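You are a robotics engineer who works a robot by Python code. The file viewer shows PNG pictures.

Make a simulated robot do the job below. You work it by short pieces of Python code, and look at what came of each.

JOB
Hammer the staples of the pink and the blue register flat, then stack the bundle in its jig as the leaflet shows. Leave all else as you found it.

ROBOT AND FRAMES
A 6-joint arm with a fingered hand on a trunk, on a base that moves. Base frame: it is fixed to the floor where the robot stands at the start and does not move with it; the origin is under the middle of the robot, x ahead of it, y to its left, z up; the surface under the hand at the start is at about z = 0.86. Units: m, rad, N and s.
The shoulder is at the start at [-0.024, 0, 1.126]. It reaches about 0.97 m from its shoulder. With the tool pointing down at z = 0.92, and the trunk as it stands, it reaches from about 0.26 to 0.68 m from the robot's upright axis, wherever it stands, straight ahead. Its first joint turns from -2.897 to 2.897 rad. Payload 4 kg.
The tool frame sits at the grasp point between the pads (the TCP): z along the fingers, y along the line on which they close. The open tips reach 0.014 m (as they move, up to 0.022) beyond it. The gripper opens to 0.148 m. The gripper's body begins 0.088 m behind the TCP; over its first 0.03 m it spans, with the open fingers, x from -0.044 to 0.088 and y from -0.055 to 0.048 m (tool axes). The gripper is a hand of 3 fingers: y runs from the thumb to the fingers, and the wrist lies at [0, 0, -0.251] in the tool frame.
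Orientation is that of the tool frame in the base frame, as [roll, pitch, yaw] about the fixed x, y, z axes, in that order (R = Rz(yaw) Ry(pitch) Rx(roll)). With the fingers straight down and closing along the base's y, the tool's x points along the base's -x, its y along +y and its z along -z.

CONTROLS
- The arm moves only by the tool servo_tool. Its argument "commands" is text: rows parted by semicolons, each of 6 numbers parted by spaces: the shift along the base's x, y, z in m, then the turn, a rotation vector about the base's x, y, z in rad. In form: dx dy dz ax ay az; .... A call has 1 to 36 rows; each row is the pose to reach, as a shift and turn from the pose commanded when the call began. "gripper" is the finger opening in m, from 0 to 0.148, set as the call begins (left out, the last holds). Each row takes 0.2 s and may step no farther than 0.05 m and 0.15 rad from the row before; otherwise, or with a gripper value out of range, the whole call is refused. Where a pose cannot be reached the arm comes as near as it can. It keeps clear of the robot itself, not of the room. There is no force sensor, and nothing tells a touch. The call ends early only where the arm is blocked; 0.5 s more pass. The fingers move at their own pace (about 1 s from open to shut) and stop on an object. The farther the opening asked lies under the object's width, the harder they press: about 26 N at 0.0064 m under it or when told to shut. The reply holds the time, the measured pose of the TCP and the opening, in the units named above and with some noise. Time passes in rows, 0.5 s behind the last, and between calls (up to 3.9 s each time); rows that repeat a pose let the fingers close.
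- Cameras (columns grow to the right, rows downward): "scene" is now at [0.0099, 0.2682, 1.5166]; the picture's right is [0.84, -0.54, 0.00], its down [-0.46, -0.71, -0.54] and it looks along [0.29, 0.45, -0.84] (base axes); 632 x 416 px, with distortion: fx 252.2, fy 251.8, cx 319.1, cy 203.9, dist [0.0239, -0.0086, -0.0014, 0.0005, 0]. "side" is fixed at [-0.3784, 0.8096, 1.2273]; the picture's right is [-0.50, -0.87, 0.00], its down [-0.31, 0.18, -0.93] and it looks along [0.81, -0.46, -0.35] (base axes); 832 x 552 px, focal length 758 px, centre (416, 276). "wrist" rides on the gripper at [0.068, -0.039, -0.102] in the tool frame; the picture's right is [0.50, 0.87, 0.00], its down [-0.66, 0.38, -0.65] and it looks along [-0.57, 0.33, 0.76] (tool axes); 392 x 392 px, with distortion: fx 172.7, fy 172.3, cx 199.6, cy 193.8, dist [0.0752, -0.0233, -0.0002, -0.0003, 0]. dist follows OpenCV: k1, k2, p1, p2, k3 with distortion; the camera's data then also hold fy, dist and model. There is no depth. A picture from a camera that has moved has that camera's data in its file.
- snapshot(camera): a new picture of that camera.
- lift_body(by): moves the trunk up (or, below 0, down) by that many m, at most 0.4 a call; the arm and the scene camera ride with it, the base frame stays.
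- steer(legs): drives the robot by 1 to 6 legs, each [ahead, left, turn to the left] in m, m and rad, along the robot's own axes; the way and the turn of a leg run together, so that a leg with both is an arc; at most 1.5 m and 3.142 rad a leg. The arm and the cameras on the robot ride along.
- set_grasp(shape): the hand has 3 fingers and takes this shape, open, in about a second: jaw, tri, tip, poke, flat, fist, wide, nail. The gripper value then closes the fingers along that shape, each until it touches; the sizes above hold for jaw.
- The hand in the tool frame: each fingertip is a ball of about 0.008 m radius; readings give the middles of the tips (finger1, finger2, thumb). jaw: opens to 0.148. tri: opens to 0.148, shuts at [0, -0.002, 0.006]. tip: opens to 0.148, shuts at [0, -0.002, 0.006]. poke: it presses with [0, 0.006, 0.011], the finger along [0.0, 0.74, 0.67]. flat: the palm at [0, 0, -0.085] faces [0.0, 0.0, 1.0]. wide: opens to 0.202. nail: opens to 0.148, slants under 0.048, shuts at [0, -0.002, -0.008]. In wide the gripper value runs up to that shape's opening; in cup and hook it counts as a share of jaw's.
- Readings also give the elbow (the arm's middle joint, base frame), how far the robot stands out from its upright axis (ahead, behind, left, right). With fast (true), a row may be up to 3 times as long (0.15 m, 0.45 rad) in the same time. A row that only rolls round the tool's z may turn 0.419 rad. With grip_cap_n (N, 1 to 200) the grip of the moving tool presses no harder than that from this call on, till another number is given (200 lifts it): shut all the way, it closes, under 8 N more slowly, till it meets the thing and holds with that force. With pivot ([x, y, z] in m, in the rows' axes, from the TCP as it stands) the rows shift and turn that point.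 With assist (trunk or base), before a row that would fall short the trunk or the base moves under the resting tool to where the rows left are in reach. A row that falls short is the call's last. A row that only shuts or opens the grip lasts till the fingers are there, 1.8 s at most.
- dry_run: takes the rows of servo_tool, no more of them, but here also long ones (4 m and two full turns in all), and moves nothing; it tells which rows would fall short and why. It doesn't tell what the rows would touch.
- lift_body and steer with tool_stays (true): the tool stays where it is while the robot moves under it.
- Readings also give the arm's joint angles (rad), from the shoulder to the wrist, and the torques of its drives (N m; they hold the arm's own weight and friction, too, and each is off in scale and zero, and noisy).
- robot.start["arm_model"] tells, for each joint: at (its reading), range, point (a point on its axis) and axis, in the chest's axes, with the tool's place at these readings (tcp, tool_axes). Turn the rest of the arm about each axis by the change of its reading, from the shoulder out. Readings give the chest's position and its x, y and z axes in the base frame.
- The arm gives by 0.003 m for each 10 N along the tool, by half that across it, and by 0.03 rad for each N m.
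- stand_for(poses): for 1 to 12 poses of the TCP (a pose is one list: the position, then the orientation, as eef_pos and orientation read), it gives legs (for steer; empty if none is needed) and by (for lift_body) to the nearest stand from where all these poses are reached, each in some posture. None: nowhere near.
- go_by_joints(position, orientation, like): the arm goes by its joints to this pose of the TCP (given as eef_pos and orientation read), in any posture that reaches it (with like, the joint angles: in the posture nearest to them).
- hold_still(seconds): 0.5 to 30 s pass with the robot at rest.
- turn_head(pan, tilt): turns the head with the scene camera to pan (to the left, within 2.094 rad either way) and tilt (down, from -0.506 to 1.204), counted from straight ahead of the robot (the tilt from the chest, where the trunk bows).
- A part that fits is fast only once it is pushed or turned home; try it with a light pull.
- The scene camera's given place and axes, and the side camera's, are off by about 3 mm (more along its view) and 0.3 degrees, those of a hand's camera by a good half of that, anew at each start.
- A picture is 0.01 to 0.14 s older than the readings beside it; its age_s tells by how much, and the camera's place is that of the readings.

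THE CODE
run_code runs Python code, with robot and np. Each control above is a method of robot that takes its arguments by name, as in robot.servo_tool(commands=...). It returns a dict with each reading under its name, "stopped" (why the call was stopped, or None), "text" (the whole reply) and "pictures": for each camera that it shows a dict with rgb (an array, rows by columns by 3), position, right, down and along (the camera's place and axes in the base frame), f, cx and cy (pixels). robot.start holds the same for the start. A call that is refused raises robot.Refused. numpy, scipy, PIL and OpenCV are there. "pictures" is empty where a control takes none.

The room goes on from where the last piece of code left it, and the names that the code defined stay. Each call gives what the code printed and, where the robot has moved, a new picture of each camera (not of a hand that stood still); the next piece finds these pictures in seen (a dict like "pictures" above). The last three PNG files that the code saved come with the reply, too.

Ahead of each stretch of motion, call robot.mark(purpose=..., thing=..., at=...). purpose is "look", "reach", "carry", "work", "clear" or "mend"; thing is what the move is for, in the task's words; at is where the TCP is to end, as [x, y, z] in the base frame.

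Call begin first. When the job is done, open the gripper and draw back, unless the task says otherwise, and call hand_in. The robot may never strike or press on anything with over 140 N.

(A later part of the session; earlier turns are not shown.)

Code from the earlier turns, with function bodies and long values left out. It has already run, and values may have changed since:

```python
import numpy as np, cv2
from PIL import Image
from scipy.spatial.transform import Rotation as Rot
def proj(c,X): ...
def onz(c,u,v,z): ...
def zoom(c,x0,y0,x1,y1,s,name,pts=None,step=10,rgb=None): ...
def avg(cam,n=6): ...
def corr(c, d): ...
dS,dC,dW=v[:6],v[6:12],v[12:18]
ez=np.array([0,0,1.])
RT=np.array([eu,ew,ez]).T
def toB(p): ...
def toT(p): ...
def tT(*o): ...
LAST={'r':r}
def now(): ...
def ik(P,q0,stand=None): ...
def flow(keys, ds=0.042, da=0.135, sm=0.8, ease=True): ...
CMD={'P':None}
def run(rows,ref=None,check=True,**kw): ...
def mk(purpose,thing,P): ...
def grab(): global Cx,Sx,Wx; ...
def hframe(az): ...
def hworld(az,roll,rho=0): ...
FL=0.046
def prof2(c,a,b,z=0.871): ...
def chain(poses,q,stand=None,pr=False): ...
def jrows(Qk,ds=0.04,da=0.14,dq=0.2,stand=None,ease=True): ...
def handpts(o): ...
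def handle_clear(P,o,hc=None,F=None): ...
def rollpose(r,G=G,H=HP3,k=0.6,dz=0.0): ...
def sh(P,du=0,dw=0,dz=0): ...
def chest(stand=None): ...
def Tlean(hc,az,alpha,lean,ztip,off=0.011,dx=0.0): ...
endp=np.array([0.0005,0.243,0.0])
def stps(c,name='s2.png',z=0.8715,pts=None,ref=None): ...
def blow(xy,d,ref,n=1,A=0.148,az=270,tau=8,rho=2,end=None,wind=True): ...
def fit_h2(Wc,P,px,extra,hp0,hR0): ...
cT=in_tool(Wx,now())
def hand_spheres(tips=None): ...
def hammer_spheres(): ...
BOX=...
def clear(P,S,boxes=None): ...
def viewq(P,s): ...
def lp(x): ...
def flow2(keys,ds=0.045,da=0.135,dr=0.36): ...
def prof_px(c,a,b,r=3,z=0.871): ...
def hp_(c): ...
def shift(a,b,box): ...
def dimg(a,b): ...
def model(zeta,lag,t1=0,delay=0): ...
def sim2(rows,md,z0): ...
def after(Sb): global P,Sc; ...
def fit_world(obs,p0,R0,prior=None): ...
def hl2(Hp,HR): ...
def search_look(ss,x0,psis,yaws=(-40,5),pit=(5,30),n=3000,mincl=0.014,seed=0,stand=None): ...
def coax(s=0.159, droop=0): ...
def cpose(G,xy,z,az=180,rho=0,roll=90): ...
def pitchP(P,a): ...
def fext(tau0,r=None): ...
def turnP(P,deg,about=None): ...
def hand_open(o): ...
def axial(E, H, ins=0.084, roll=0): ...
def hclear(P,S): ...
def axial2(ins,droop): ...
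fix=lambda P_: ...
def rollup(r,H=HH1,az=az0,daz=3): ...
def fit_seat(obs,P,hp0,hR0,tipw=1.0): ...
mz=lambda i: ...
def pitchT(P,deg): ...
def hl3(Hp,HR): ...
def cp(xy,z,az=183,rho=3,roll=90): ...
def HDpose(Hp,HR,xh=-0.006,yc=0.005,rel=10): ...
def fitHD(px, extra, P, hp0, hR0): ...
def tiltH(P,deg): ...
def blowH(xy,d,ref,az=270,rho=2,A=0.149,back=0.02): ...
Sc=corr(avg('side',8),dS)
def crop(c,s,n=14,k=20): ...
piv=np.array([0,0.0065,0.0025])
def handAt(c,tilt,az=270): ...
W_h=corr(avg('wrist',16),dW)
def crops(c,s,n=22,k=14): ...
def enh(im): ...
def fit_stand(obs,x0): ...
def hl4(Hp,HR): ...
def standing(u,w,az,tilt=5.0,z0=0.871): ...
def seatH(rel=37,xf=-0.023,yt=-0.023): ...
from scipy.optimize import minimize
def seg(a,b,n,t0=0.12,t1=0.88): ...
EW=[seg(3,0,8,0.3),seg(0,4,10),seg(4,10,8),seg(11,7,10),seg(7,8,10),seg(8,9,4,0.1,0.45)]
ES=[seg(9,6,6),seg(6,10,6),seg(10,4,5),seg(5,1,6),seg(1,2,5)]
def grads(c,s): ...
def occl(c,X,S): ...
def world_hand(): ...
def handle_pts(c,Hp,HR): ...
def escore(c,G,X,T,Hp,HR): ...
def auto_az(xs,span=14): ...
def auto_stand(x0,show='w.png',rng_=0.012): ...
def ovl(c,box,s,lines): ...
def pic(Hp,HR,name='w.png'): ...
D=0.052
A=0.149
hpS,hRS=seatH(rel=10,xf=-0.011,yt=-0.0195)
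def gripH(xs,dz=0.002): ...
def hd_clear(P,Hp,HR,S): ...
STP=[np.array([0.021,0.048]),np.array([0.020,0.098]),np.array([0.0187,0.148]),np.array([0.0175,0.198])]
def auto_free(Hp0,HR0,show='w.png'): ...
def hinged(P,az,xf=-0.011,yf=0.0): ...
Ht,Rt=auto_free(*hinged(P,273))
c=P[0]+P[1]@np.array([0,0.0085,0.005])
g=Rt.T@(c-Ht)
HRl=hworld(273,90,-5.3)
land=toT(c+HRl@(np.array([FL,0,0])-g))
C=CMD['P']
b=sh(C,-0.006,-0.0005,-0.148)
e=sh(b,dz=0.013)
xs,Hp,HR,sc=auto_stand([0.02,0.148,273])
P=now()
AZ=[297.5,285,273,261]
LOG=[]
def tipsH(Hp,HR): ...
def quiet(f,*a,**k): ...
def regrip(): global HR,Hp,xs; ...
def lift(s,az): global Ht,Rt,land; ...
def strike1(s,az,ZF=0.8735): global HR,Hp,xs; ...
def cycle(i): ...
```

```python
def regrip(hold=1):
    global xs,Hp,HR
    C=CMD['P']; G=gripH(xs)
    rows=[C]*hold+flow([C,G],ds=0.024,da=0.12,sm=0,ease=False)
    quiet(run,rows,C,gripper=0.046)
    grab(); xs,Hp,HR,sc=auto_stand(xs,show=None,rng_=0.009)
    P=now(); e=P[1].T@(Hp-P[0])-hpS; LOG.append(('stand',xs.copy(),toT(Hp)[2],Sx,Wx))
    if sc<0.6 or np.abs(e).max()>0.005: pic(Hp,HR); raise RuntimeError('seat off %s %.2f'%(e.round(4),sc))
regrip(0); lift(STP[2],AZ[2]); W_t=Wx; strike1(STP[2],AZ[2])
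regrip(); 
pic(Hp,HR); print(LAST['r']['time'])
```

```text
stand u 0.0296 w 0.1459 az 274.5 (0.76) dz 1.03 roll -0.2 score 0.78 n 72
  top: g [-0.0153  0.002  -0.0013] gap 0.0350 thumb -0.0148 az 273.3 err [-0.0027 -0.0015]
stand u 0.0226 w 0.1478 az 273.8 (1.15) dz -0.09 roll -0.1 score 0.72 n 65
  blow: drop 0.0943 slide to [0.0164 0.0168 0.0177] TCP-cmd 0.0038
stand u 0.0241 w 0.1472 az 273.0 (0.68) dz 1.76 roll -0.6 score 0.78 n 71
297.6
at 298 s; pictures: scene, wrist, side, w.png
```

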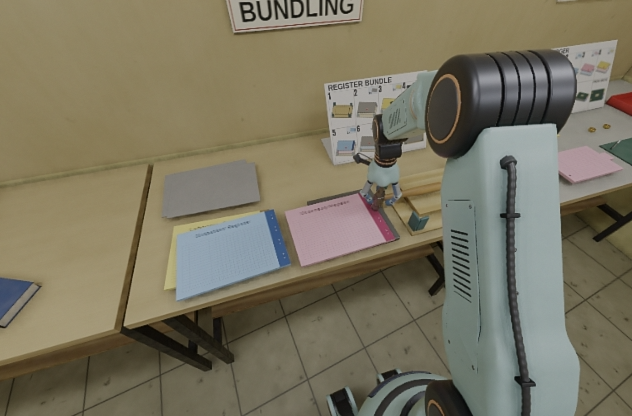

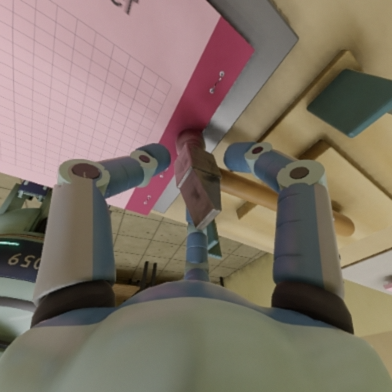

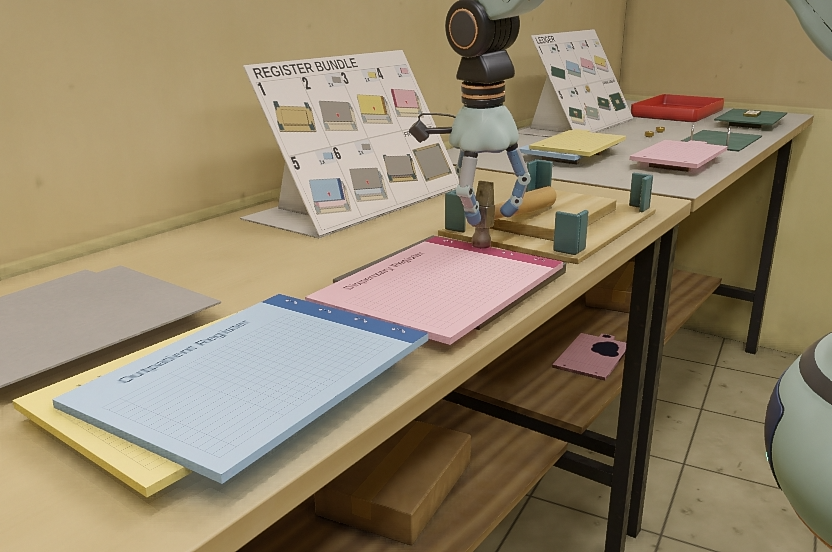

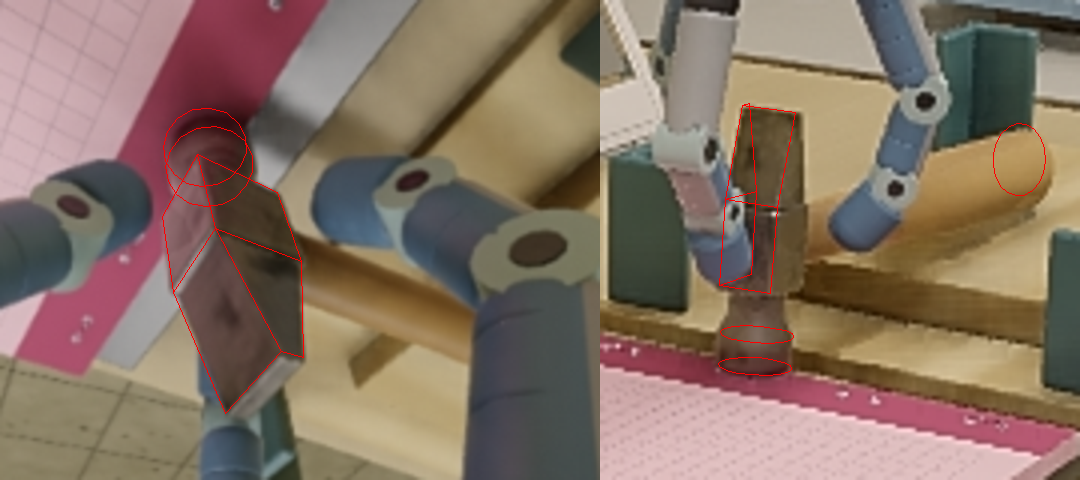

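```python
mk('work','hammer the staples of the pink register',gripH([STP[1][0],STP[1][1],AZ[1]]))
lift(STP[1],AZ[1]); S_t=corr(avg('side',8),dS); W_t=Wx; strike1(STP[1],AZ[1])
pic(Hp,HR); W_i=corr(avg('wrist',12),dW)
Image.fromarray(np.concatenate([crop(W_i,STP[2],18,16),crop(LOG[0][4],STP[3],18,16)],1)).save('a.png')
stps(S_t,ref=Sc)
```

```text
top: g [-0.0158  0.003   0.0005] gap 0.0346 thumb -0.0128 az 285.3 err [-0.0036  0.0003]
stand u 0.0171 w 0.1032 az 286.5 (0.88) dz 2.13 roll 2.2 score 0.74 n 54
  blow: drop 0.0932 slide to [0.0197 0.0189 0.0201] TCP-cmd 0.0041
at 301 s; pictures: scene, wrist, side, w.png, a.png, s2.png
```

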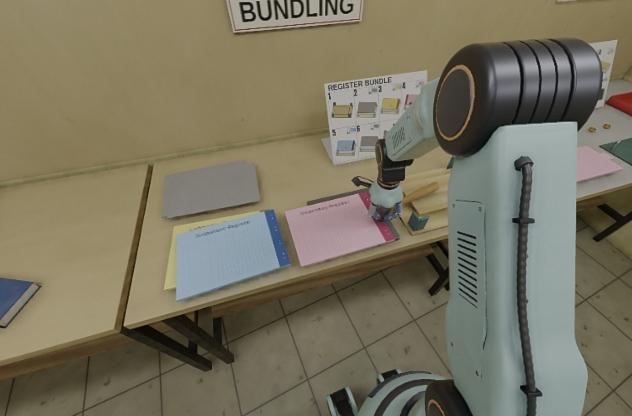

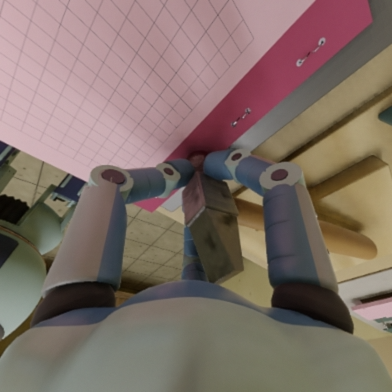

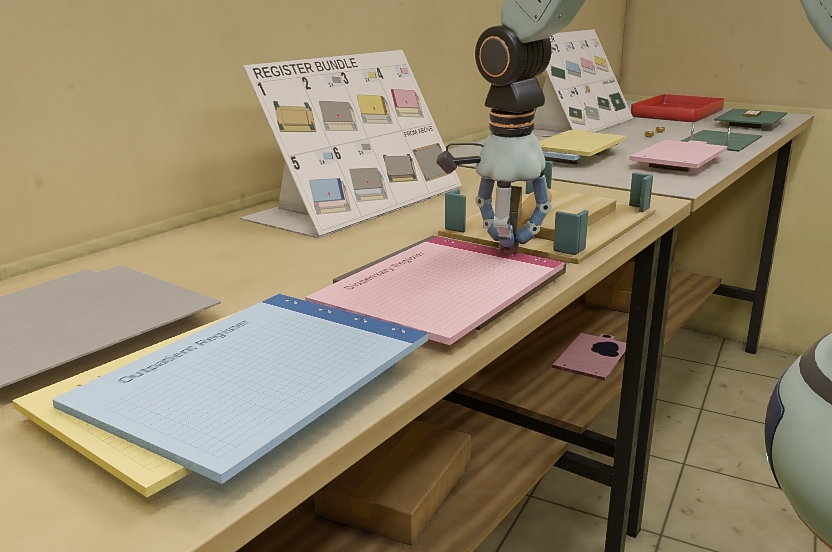

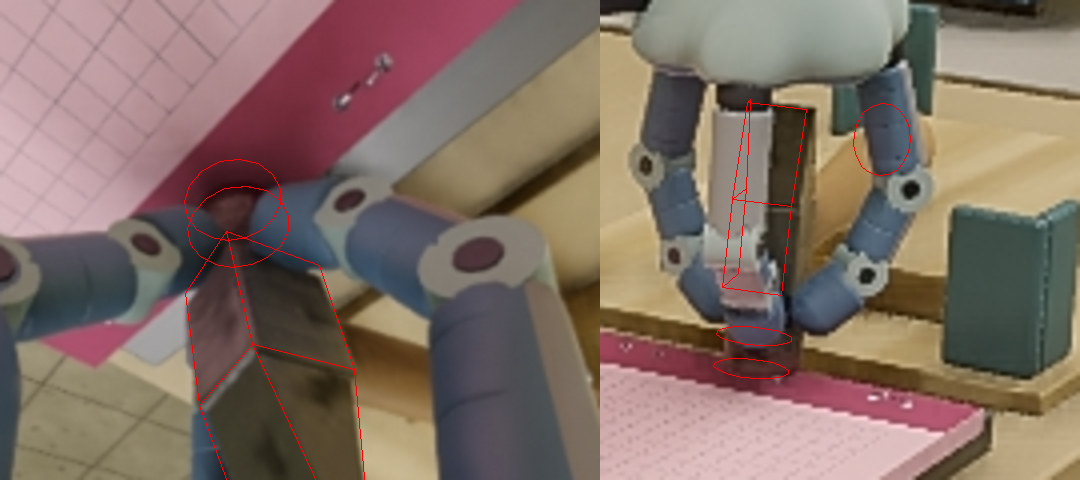

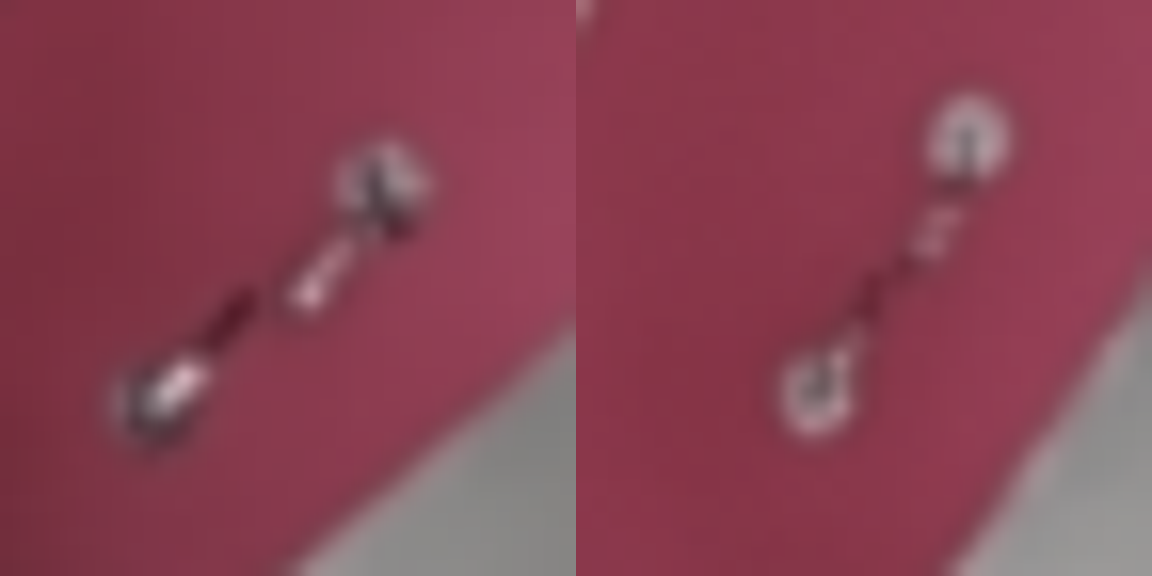

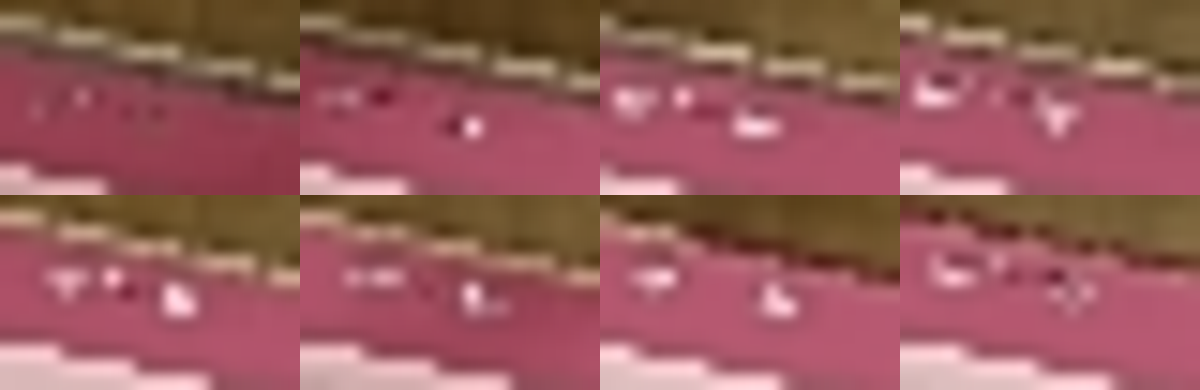

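```python
xs=np.array([0.0195,0.0995,286.]); Hp,HR=standing(*xs); Hp=Hp+ez*0.002; pic(Hp,HR)
def vq(P,s,S,Hp=None,HR=None):
    X=toB(np.array([[s[0],s[1]-0.008,0.871],[s[0],s[1]+0.008,0.871],[s[0],s[1],0.871],[s[0],s[1],0.874]]))
    Y=(X-P[0])@P[1]
    if ((Y-cT['position'])@cT['along']).min()<0.03: return None
    uv=proj(cT,Y)
    if uv.min()<14 or uv.max()>378: return None
    S2=np.concatenate([np.linspace(S[6*k+i],S[6*k+i+1],3) for k in range(3) for i in range(5)]); S2[:,3]+=0.002
    if Hp is not None: S2=np.r_[S2,[np.r_[(Hp+HR[:,0]*x-P[0])@P[1],0.017] for x in np.linspace(-0.04,0.04,6)]]
    if occl(cT,Y,S2).any() or uv[:,1].max()>270: return None
    d=uv[1]-uv[0]; n=np.array([-d[1],d[0]])/np.linalg.norm(d)
    cam=P[0]+P[1]@cT['position']-X[2]; cam=RT.T@cam
    return abs((uv[3]-uv[2])@n),np.linalg.norm(d),np.degrees(np.arctan2(cam[2],abs(cam[0]))),uv[2]
def hpose(x):
    u,w,z,az,tilt,roll=x; P=handAt([u,w,z],tilt,az); R=Rot.from_rotvec(hframe(az)[:,1]*np.radians(roll)).as_matrix()@P[1]
    return toB([u,w,z])-R@piv,R
def hammer_clear(P,Hp,HR,S):
    X=(P[0]+S[:,:3]@P[1].T-Hp)@HR
    d=np.linalg.norm(np.maximum(np.abs(X-[-0.0015,0,0])-[0.0475,0.013,0.0125],0),axis=1)
    d2=np.linalg.norm(X-np.c_[0*X[:,0],np.clip(X[:,1],0,0.24),0*X[:,0]],axis=1)-0.014
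    return (np.minimum(d,d2)-S[:,3]).min()
for k in ('hh','hd1','hd2'): BOX.pop(k,None)
HO=hand_open(0.075); qn=np.array(LAST['r']['joint angles']); G=gripH(xs)
for lam in (0.0,1.0,2.0):
    rs=np.random.default_rng(1); x0=np.array([0.02,0.1,0.93,286,30,0.]); best=(-9,)
    for it in range(2500):
        x=x0+rs.normal(size=6)*np.array([.015,.015,.012,12,15,15])*(1 if it<1000 else .2)
        P=hpose(x); v=vq(P,STP[2],HO,Hp,HR)
        if v is None: continue
        ang=Rot.from_matrix(P[1]@G[1].T).magnitude(); sc=v[0]-lam*ang-0.03*v[2]
        if sc<=best[0] or np.linalg.norm(x[:2]-[0.025,0.1])>0.02 or x[2]>0.95: continue
        if hammer_clear(P,Hp,HR,HO)<0.006 or clear(P,HO)[0][0]<0.01: continue
        q,e=ik(P,qn)
        if e>1e-3 or q[5]<0.25 or abs(q[6])>2.9: continue
        best=(round(sc,2),np.round(v[:3],1),round(ang,2),x.round(3),q.round(2)); x0=x
    print(lam,best)
```

```text
0.0 (np.float64(8.99), array([ 9.6, 42.2, 19.3]), 1.38, array([ 4.20000e-02,  1.09000e-01,  9.50000e-01,  2.94397e+02,
        4.71340e+01, -6.47190e+01]), array([-0.12,  0.89,  0.  ,  1.53, -1.09,  1.54,  1.37]))
1.0 (np.float64(7.94), array([ 9.8, 46.9, 19.2]), 1.29, array([ 4.0000e-02,  1.0200e-01,  9.5000e-01,  2.8302e+02,  5.7956e+01,
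       -5.4671e+01]), array([-0.12,  0.86,  0.  ,  1.59, -1.11,  1.51,  1.6 ]))
2.0 (np.float64(6.9), array([10.1, 47.5, 19.9]), 1.28, array([ 4.30000e-02,  1.08000e-01,  9.49000e-01,  2.81735e+02,
        5.25560e+01, -5.96910e+01]), array([-0.1 ,  0.92,  0.  ,  1.43, -1.01,  1.6 ,  1.44]))
at 301 s; pictures: w.png
```

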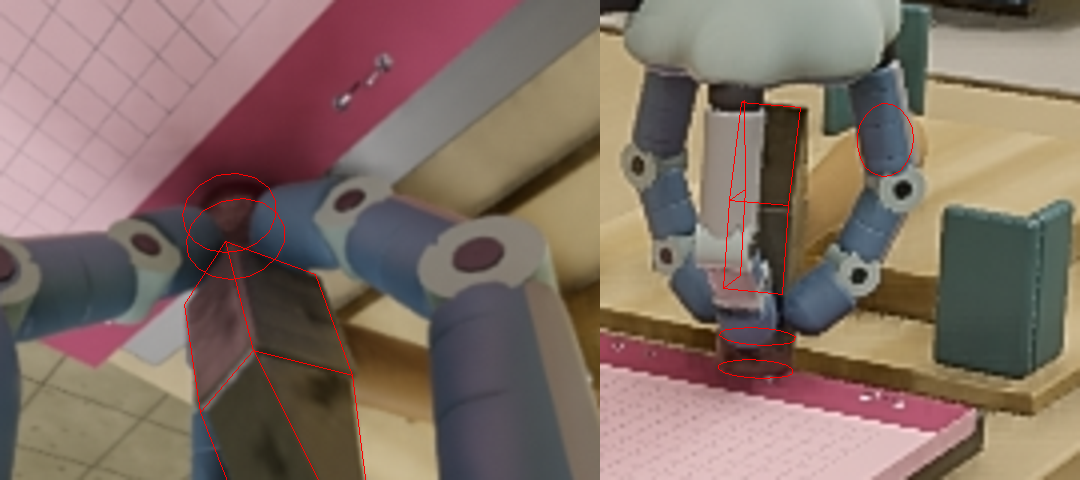

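```python
xl=np.array([0.040,0.102,0.952,283,55,-55.]); PL=hpose(xl); C=CMD['P']
print(vq(PL,STP[2],HO,Hp,HR),hammer_clear(PL,Hp,HR,HO),clear(PL,HO))
k1=hpose([0.024,0.1,0.935,286,12,-6]); k2=hpose([0.03,0.101,0.95,285,32,-30])
rows=[C]+flow([C,k1,k2,PL],ds=0.03,da=0.145,sm=0.5)
print(len(rows),[round(hammer_clear(p,Hp,HR,HO),4) for p in rows],min(clear(p,HO)[0] for p in rows))
Q,e=chain(rows,qn); print(e,np.abs(np.diff(Q,axis=0)).max(0).round(2))
```

```text
None 0.005815549193332232 [(0.0156, 'pink', 90), (0.0246, 'plate', 90)]
11 [np.float64(0.0165), np.float64(0.0156), np.float64(0.0163), np.float64(0.0161), np.float64(0.015), np.float64(0.0129), np.float64(0.0116), np.float64(0.0097), np.float64(0.0098), np.float64(0.0071), np.float64(0.0058)] (0.0087, 'pink', 12)
5.314061042107051e-07 [0.07 0.05 0.   0.05 0.18 0.13 0.16]
at 301 s; pictures: none, as the robot has not moved
```

```python
def find_look(ss,xs,Hp,HR,lam=2.0,n=4000,x0=None,seed=2):
    G=gripH(xs); rs=np.random.default_rng(seed); best=(-9,); x0=np.array([xs[0]+0.018,xs[1]+0.005,0.948,xs[2],48,-50.]) if x0 is None else np.array(x0,float)
    for it in range(n):
        x=x0+rs.normal(size=6)*np.array([.01,.01,.01,10,10,10])*(1 if it<n*.4 else .2)
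        P=hpose(x); v=[vq(P,s,HO,Hp,HR) for s in ss]
        if any(a is None or a[3].min()<45 or a[3].max()>347 for a in v): continue
        ang=Rot.from_matrix(P[1]@G[1].T).magnitude(); sc=min(a[0]-0.03*a[2] for a in v)-lam*ang
        if sc<=best[0] or np.linalg.norm(x[:2]-xs[:2])>0.035 or x[2]>0.965: continue
        if hammer_clear(P,Hp,HR,HO)<0.009 or clear(P,HO)[0][0]<0.014: continue
        q,e=ik(P,np.array(LAST['r']['joint angles']))
        if e>1e-3 or q[5]<0.25 or abs(q[6])>2.9: continue
        best=(round(sc,2),[np.round([*a[:3],*a[3]],1) for a in v],round(ang,2),x,q.round(2)); x0=x
    return best
np.set_printoptions(suppress=True)
b=find_look([STP[2]],xs,Hp,HR); print(b)
def look_rows(xl,xs,C):
    g=np.array([xs[0]+0.004,xs[1],0.935,xs[2],5,0]); k1=g+(xl-g)*np.array([.1,.1,.2,.12,.12,.12]); k2=g+(xl-g)*np.array([.45,.5,.8,.5,.5,.5])
    return flow([C,hpose(k1),hpose(k2),hpose(xl)],ds=0.03,da=0.145,sm=0.5),[hpose(k1),hpose(k2)]
rows,keys=look_rows(b[3],xs,C); rows=[C]+rows
cl=[round(float(hammer_clear(p,Hp,HR,HO)),4) for p in rows]; print(len(rows),cl,min(clear(p,HO)[0] for p in rows))
if min(cl)>0.006:
    mk('look','staple of the pink register',rows[-1])
    r=run(rows,C,gripper=0.075)
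    grab(); W_j=corr(avg('wrist',12),dW); Image.fromarray(W_j['rgb']).resize((1176,1176),Image.BICUBIC).save('w.png'); print(proj(W_j,toB(np.array([[s[0],s[1],0.871] for s in STP]))))
```

```text
(np.float64(6.65), [array([ 10.1,  43.3,  22. , 325.6,  45.5])], 1.4, array([  0.04930871,   0.11646731,   0.94974434, 302.6782258 ,
        37.24724277, -67.89555716]), array([-0.1 ,  0.91,  0.  ,  1.46, -1.07,  1.57,  1.24]))
12 [0.0165, 0.0162, 0.0169, 0.0151, 0.0133, 0.0117, 0.0071, 0.004, 0.0042, 0.0073, 0.0088, 0.0094] (0.0087, 'pink', 12)
at 301 s; pictures: none, as the robot has not moved
```

```python
def look_rows(xl,xs,C,Hp,HR,back=False):
    g=np.array([xs[0]+0.004,xs[1],0.935,xs[2],5,0]); rs=np.random.default_rng(0); best=(-9,)
    for it in range(120):
        k1=g+(xl-g)*np.array([.1,.1,.2,.12,.12,.12]); k2=g+(xl-g)*np.array([.45,.5,.8,.55,.55,.55]); k2[:3]+=rs.normal(size=3)*0.007
        rows=flow([C,hpose(k1),hpose(k2),hpose(xl)],ds=0.03,da=0.145,sm=0.5)
        cl=[hammer_clear(p,Hp,HR,HO) for p in rows[:-2]]
        sc=min(min(cl),0.011)-0.001*len(rows)
        if sc>best[0]: best=(sc,rows,[hpose(k1),hpose(k2)])
    return best[1:]
rows,keys=look_rows(b[3],xs,C,Hp,HR); rows=[C]+rows
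cl=[round(float(hammer_clear(p,Hp,HR,HO)),4) for p in rows]; print(len(rows),cl,min(clear(p,HO)[0] for p in rows))
if min(cl)>0.007:
    mk('look','staple of the pink register',rows[-1])
    r=run(rows,C,gripper=0.075)
    grab(); W_j=corr(avg('wrist',12),dW); Image.fromarray(W_j['rgb']).resize((1176,1176),Image.BICUBIC).save('w.png'); print(proj(W_j,toB(np.array([[s[0],s[1],0.871] for s in STP]))))
```

```text
12 [0.0165, 0.0161, 0.0167, 0.0158, 0.014, 0.0118, 0.0098, 0.0094, 0.0094, 0.0094, 0.0094, 0.0094] (0.0087, 'pink', 12)
t 304.4 stopped None | TCP [0.0437 0.1105 0.9488] z [ 0.908 -0.294 -0.299] y [0.367 0.902 0.226] | grip 0.0753 [[0.0387, 0.0237, 0.0045], [-0.0392, 0.0234, 0.0063], [0.0, -0.0452, 0.0057]]
  base [-0.122 -0.365] 0.003 q [-0.098, 0.906, 0.0, 1.473, -1.072, 1.564, 1.246] tau [0.81, -20.6, -0.16, -5.64, -0.68, 0.8, -0.07] chest z 1.1281
[[105.54074326  -3.23407102]
 [208.953444    22.40105665]
 [330.1909542   48.78200501]
 [469.62680522  83.98056137]]
at 304 s; pictures: scene, wrist, side, w.png
```

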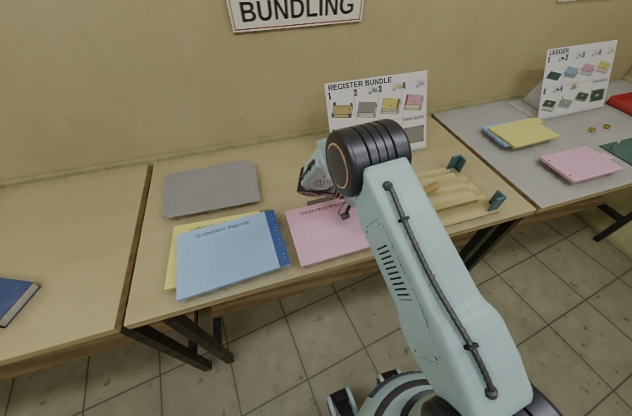

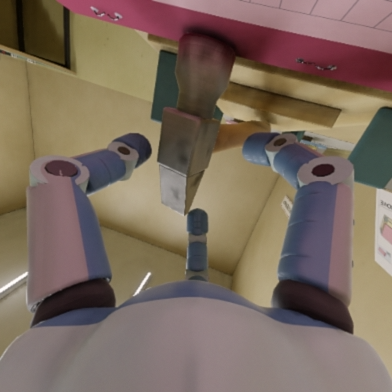

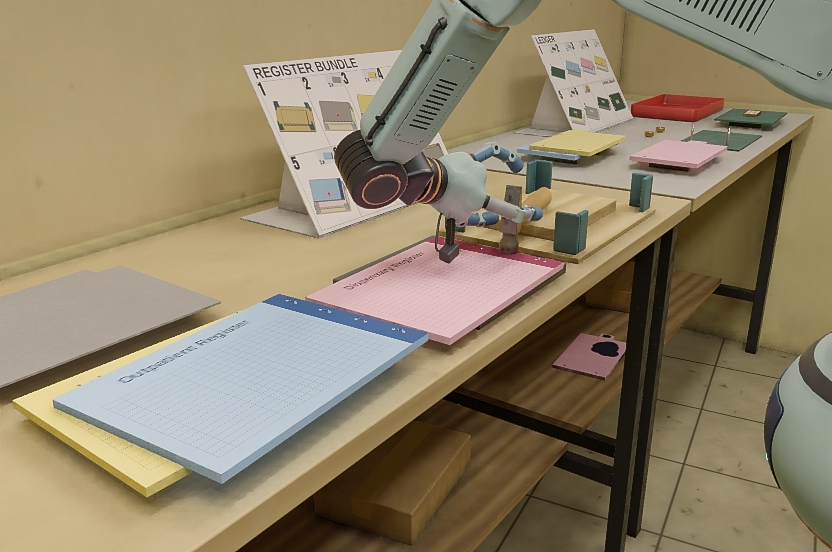

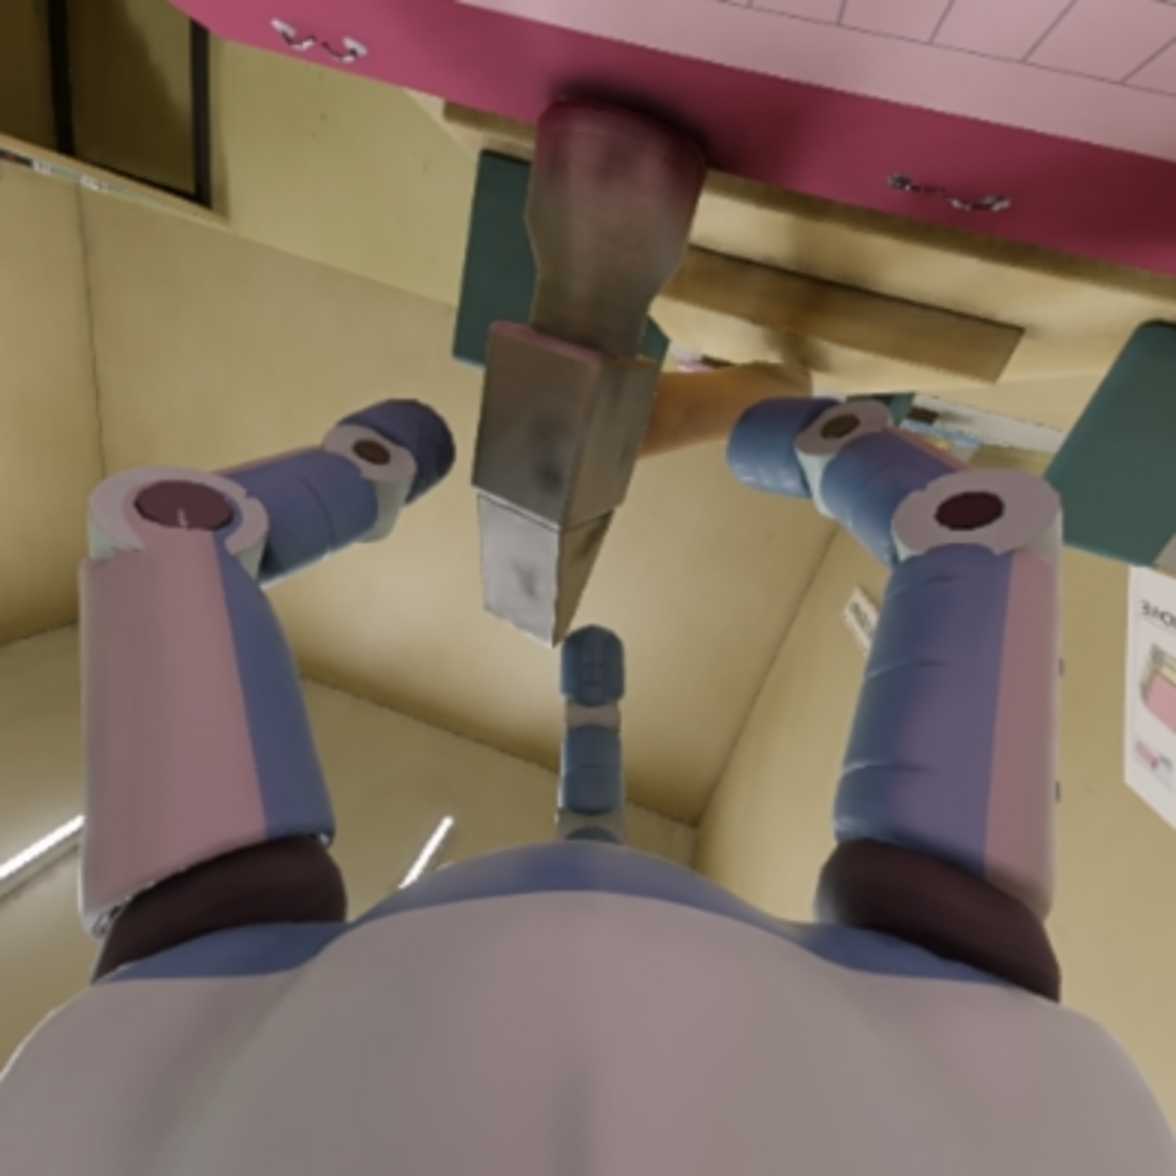

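```python
zoom(W_j,290,50,345,78,20,'a.png',step=5); zoom(W_j,84,0,130,26,22,'b.png',step=5); zoom(W_i,225,100,255,130,20,'c.png',step=5)
```

```text
at 304 s; pictures: a.png, b.png, c.png
```

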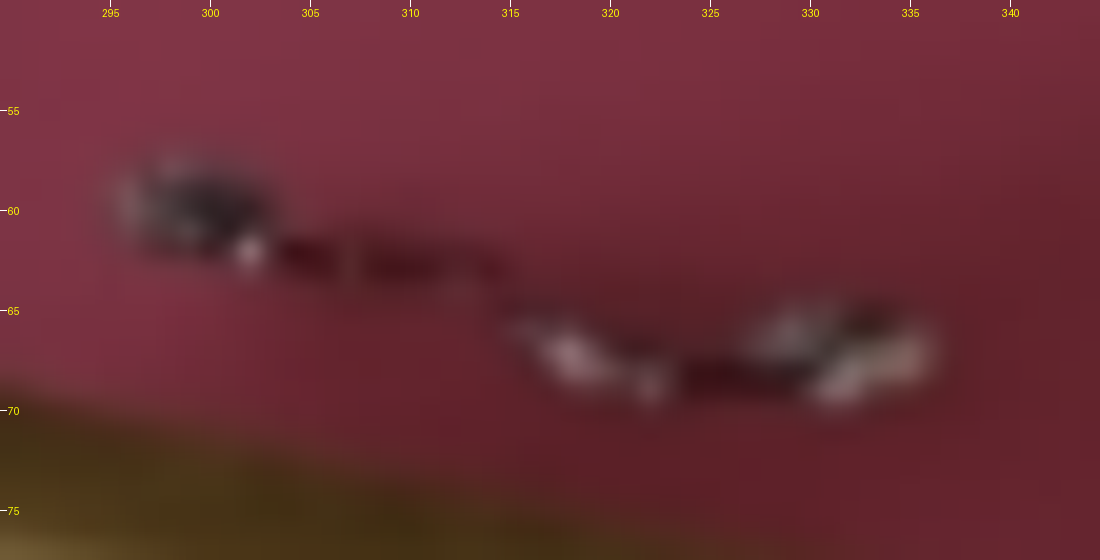

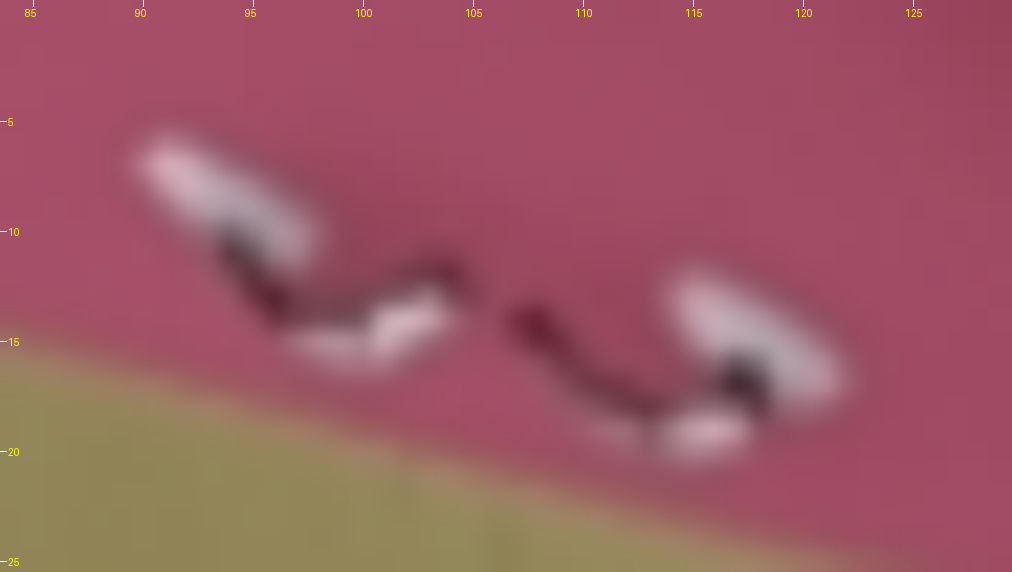

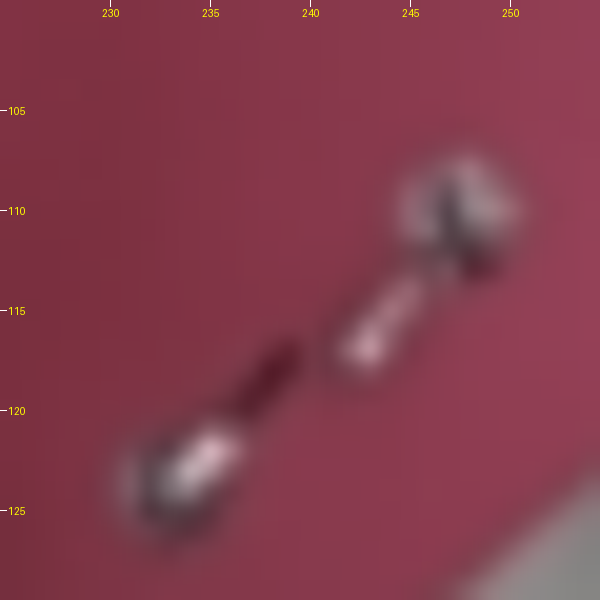

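```python
a1,r1=tT((W_j,299.8,60.4),(W_i,233.7,124)); a2,r2=tT((W_j,332.5,67.3),(W_i,247.8,110.5)); print(a1,r1,a2,r2)
zp=(a1[2]+a2[2])/2
Image.fromarray(np.concatenate([prof2(W_j,(299.8,60.4),(332.5,67.3),zp),prof2(W_j,(94.5,9.3),(118.4,15.4),zp)],0)).resize((1200,960)).save('p.png')
```

```text
[0.0152 0.1399 0.8773] [[3.8, -0.2], [-1.2, 1.7]] [0.015  0.1521 0.8773] [[3.8, -0.1], [-1.1, 1.8]]
[0.0159 0.1449 0.8773] 0.0123
[0.0181 0.0511 0.8773] 0.0124
at 304 s; pictures: p.png
```

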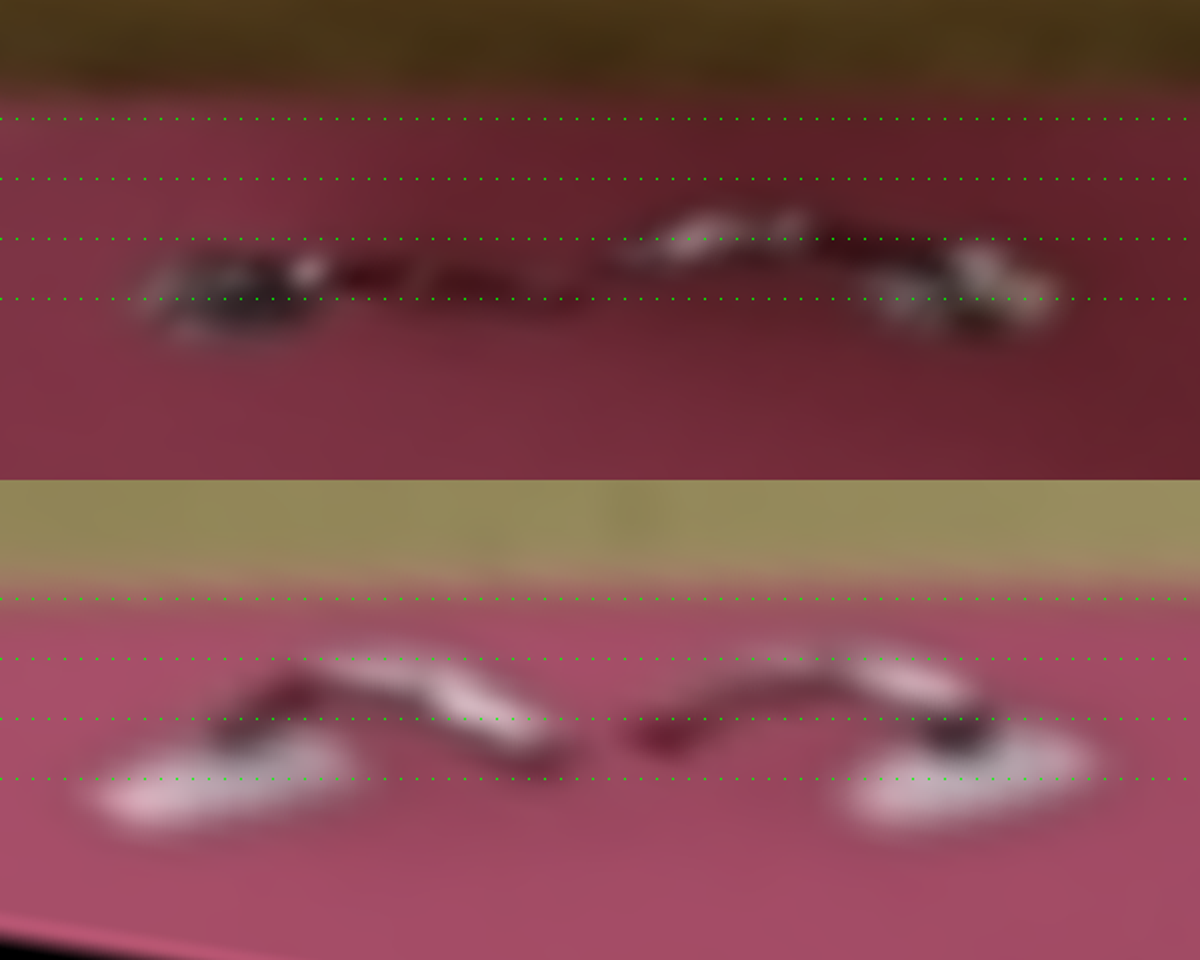

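```python
def plan(c,a,b,z):
    A_,B_=onz(c,*a,z),onz(c,*b,z); m=(A_+B_)/2; d=(B_-A_)/np.linalg.norm(B_-A_); n=np.cross(d,ez)
    s,l=np.meshgrid(np.linspace(-0.010,0.010,1000),np.linspace(0.005,-0.003,400))
    uv=proj(c,m+s.reshape(-1,1)*d+l.reshape(-1,1)*n)-.5
    im=cv2.remap(c['rgb'],uv[:,0].reshape(s.shape).astype('f4'),uv[:,1].reshape(s.shape).astype('f4'),cv2.INTER_CUBIC)
    im=np.clip(im*(130/np.median(im[...,0])),0,255).astype('u1')
    for hh in (-0.001,0,0.001,0.002,0.003): im[int((0.005-hh)/0.008*399),::8]=(0,255,0) if hh else (255,255,0)
    v=m-c['position']; print('per mm of height: along %.2f lateral %.2f'%(v@d/-v[2],v@n/-v[2])); return im
Image.fromarray(np.concatenate([plan(W_j,(299.8,60.4),(332.5,67.3),0.8755),plan(W_i,(233.7,124),(247.8,110.5),0.8755),plan(W_h,(250.8,76.5),(266.3,54.8),0.8755)],0)).save('p.png')
```

```text
per mm of height: along 0.50 lateral 2.96
per mm of height: along -0.05 lateral 0.48
per mm of height: along 0.23 lateral 1.26
at 304 s; pictures: p.png
```

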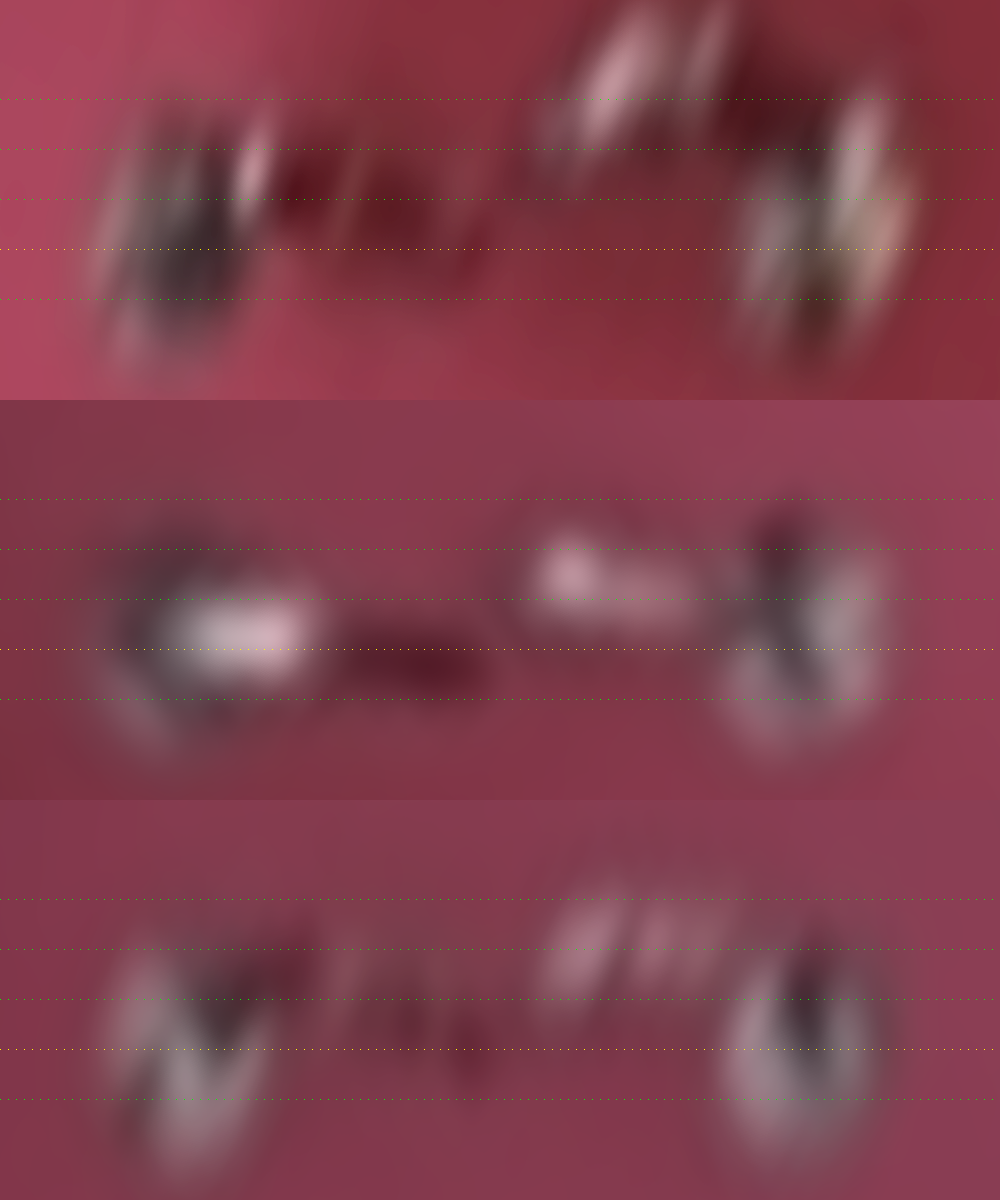

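```python
STP=[np.array([0.0192,0.0478]),np.array([0.0182,0.0977]),np.array([0.0170,0.1475]),np.array([0.0159,0.1973])]
hpS,hRS=seatH(rel=10,xf=-0.009,yt=-0.0195)
NB={0:0,1:1,2:5,3:0}
def lift(s,az,hold=2):
    global Ht,Rt,land
    C=CMD['P']; h=(RT.T@hframe(az)[:,1])[:2]
    K=turnP(C,az-xs[2],about=xs[:2]); d=s-xs[:2]-0.005*h; K=sh(K,d[0],d[1],0)
    top=sh(K,dz=A-D+0.003)
    far=np.linalg.norm(d)>0.02
    rows=[C]*hold+flow([C,sh(C,0,0,0.012),top] if far else [C,top],ds=0.04,da=0.12,sm=0.4)
    quiet(run,rows,C,gripper=0.016,grip_cap_n=14)
    grab(); P=now(); t=np.array(LAST['r']['fingertips'])
    Ht,Rt=quiet(auto_free,*hinged(P,az),show=None); T=tipsH(Ht,Rt)
    c=P[0]+P[1]@np.array([0,0.0085,0.005]); g=Rt.T@(c-Ht); h=RT.T@Rt[:,1]; az2=np.degrees(np.arctan2(-h[0],h[1]))%360
    land=toT(c+hworld(az2,90,-5.3)@(np.array([FL,0,0])-g))
    print('  top: g',g.round(4),'gap %.4f thumb %.4f'%(t[0,0]-t[1,0],t[2,1]),'az %.1f'%az2,'err',(land[:2]-s).round(4))
    if not(0.032<t[0,0]-t[1,0]<0.039 and t[2,1]<-0.009 and -0.019<g[0]<0 and -0.006<g[1]<0.01 and np.linalg.norm(land[:2]-s)<0.012): pic(Ht,Rt); raise RuntimeError('top check')
def grab(n=2):
    global Sx,Cx,Wx
    Sx=corr(avg('side',n),dS); Cx=corr(avg('scene',1),dC); Wx=corr(avg('wrist',n),dW)
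def moved(): return np.r_[shift(S_ref,Sx,(345,262,385,290)),shift(S_ref,Sx,(432,318,475,345))]
S_ref=LOG[-1][3]; print(moved())
xs,Hp,HR,sc=auto_stand(xs,show=None,rng_=0.003) if False else (xs,Hp,HR,1)
G=gripH(xs); C=CMD['P']
rows=flow([C,keys[1],keys[0],G],ds=0.03,da=0.145,sm=0.5); print(len(rows),min(hammer_clear(p,Hp,HR,HO) for p in rows))
mk('reach','hammer',G)
quiet(run,rows,C)
grab(); xs,Hp,HR,sc=auto_stand(xs,rng_=0.006); P=now(); e=P[1].T@(Hp-P[0])-hpS; print(e.round(4),moved())
assert np.abs(e).max()<0.005
mk('work','hammer the staples of the pink register',G)
lift(STP[1],AZ[1],3); strike1(STP[1],AZ[1]); NB[1]+=1
for k in range(2): cycle(1); NB[1]+=1
pic(Hp,HR); print(NB,moved(),LAST['r']['time'])
```

```text
[ 0.537  0.004 -0.256  0.371]
11 0.009394424106717996
stand u 0.0219 w 0.1000 az 286.2 (0.41) dz 1.69 roll 0.1 score 0.78 n 63
[0.0008 0.0003 0.0018] [ 0.549 -0.021 -0.256  0.365]
  top: g [-0.0101 -0.0007 -0.0008] gap 0.0359 thumb -0.0099 az 286.5 err [-0.0002 -0.0005]
time: 310.9
eef_pos: [0.4446, 0.1847, 0.9026]
orientation: [3.056, 0.01, 0.691]
gripper_width: 0.0227
shape: jaw
fingertips: [[0.0148, 0.0058, 0.003], [-0.0159, 0.0072, 0.0042], [-0.0002, -0.0085, 0.001]]
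joint angles: [0.255, 0.504, 0.0, 1.85, -0.08, 0.627, 1.126]
joint torques: [0.05, -16.95, -0.09, -5.47, 0.05, -0.21, -0.02]
elbow: [0.1922, 0.1684, 1.4003]
joints allow a turn about the tool's z of: [1.745, -4.014]
trunk travel left (down, up): [-0.274, 0.043]
robot x, y, heading: [-0.0306, 0.1199, 0.437]
stands out: [0.537, 0.278, 0.353, 0.26]
chest position: [-0.0809, 0.0992, 1.1282]
chest axes: [[0.8977, 0.4199, -0.1336], [-0.4237, 0.9058, 0.0002], [0.1211, 0.0564, 0.991]]
head pan, tilt: [-0.3, 0.852]
stopped in row 2: the arm was blocked; the commanded pose is now the measured one
t 310.9 stopped stopped in row 2: the arm was blocked; the commanded pose is now the measured one | TCP [0.0192 0.0934 0.9026] z [ 0.085  0.012 -0.996] y [0.963 0.254 0.085] | grip 0.0227 [[0.0148, 0.0058, 0.003], [-0.0159, 0.0072, 0.0042], [-0.0002, -0.0085, 0.001]]
  base [-0.122 -0.365] 0.003 q [0.255, 0.504, 0.0, 1.85, -0.08, 0.627, 1.126] tau [0.05, -16.95, -0.09, -5.47, 0.05, -0.21, -0.02] chest z 1.1282

Traceback (most recent call last):
  File "code245", line 31, in <module>
    lift(STP[1],AZ[1],3); strike1(STP[1],AZ[1]); NB[1]+=1
                          ~~~~~~~^^^^^^^^^^^^^^
  File "code235", line 36, in strike1
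    quiet(run,[b,sh(b,dz=0.0165)],C,fast=True)
    ~~~~~^^^^^^^^^^^^^^^^^^^^^^^^^^^^^^^^^^^^^
  File "code235", line 8, in quiet
    if 'NOT RUN' in s.getvalue() or (isinstance(o,dict) and o.get('stopped')): print(s.getvalue()); raise RuntimeError('move failed')
                                                                                                    ^^^^^^^^^^^^^^^^^^^^^^^^^^^^^^^^^
RuntimeError: move failed
at 311 s; pictures: scene, wrist, side, w.png
```

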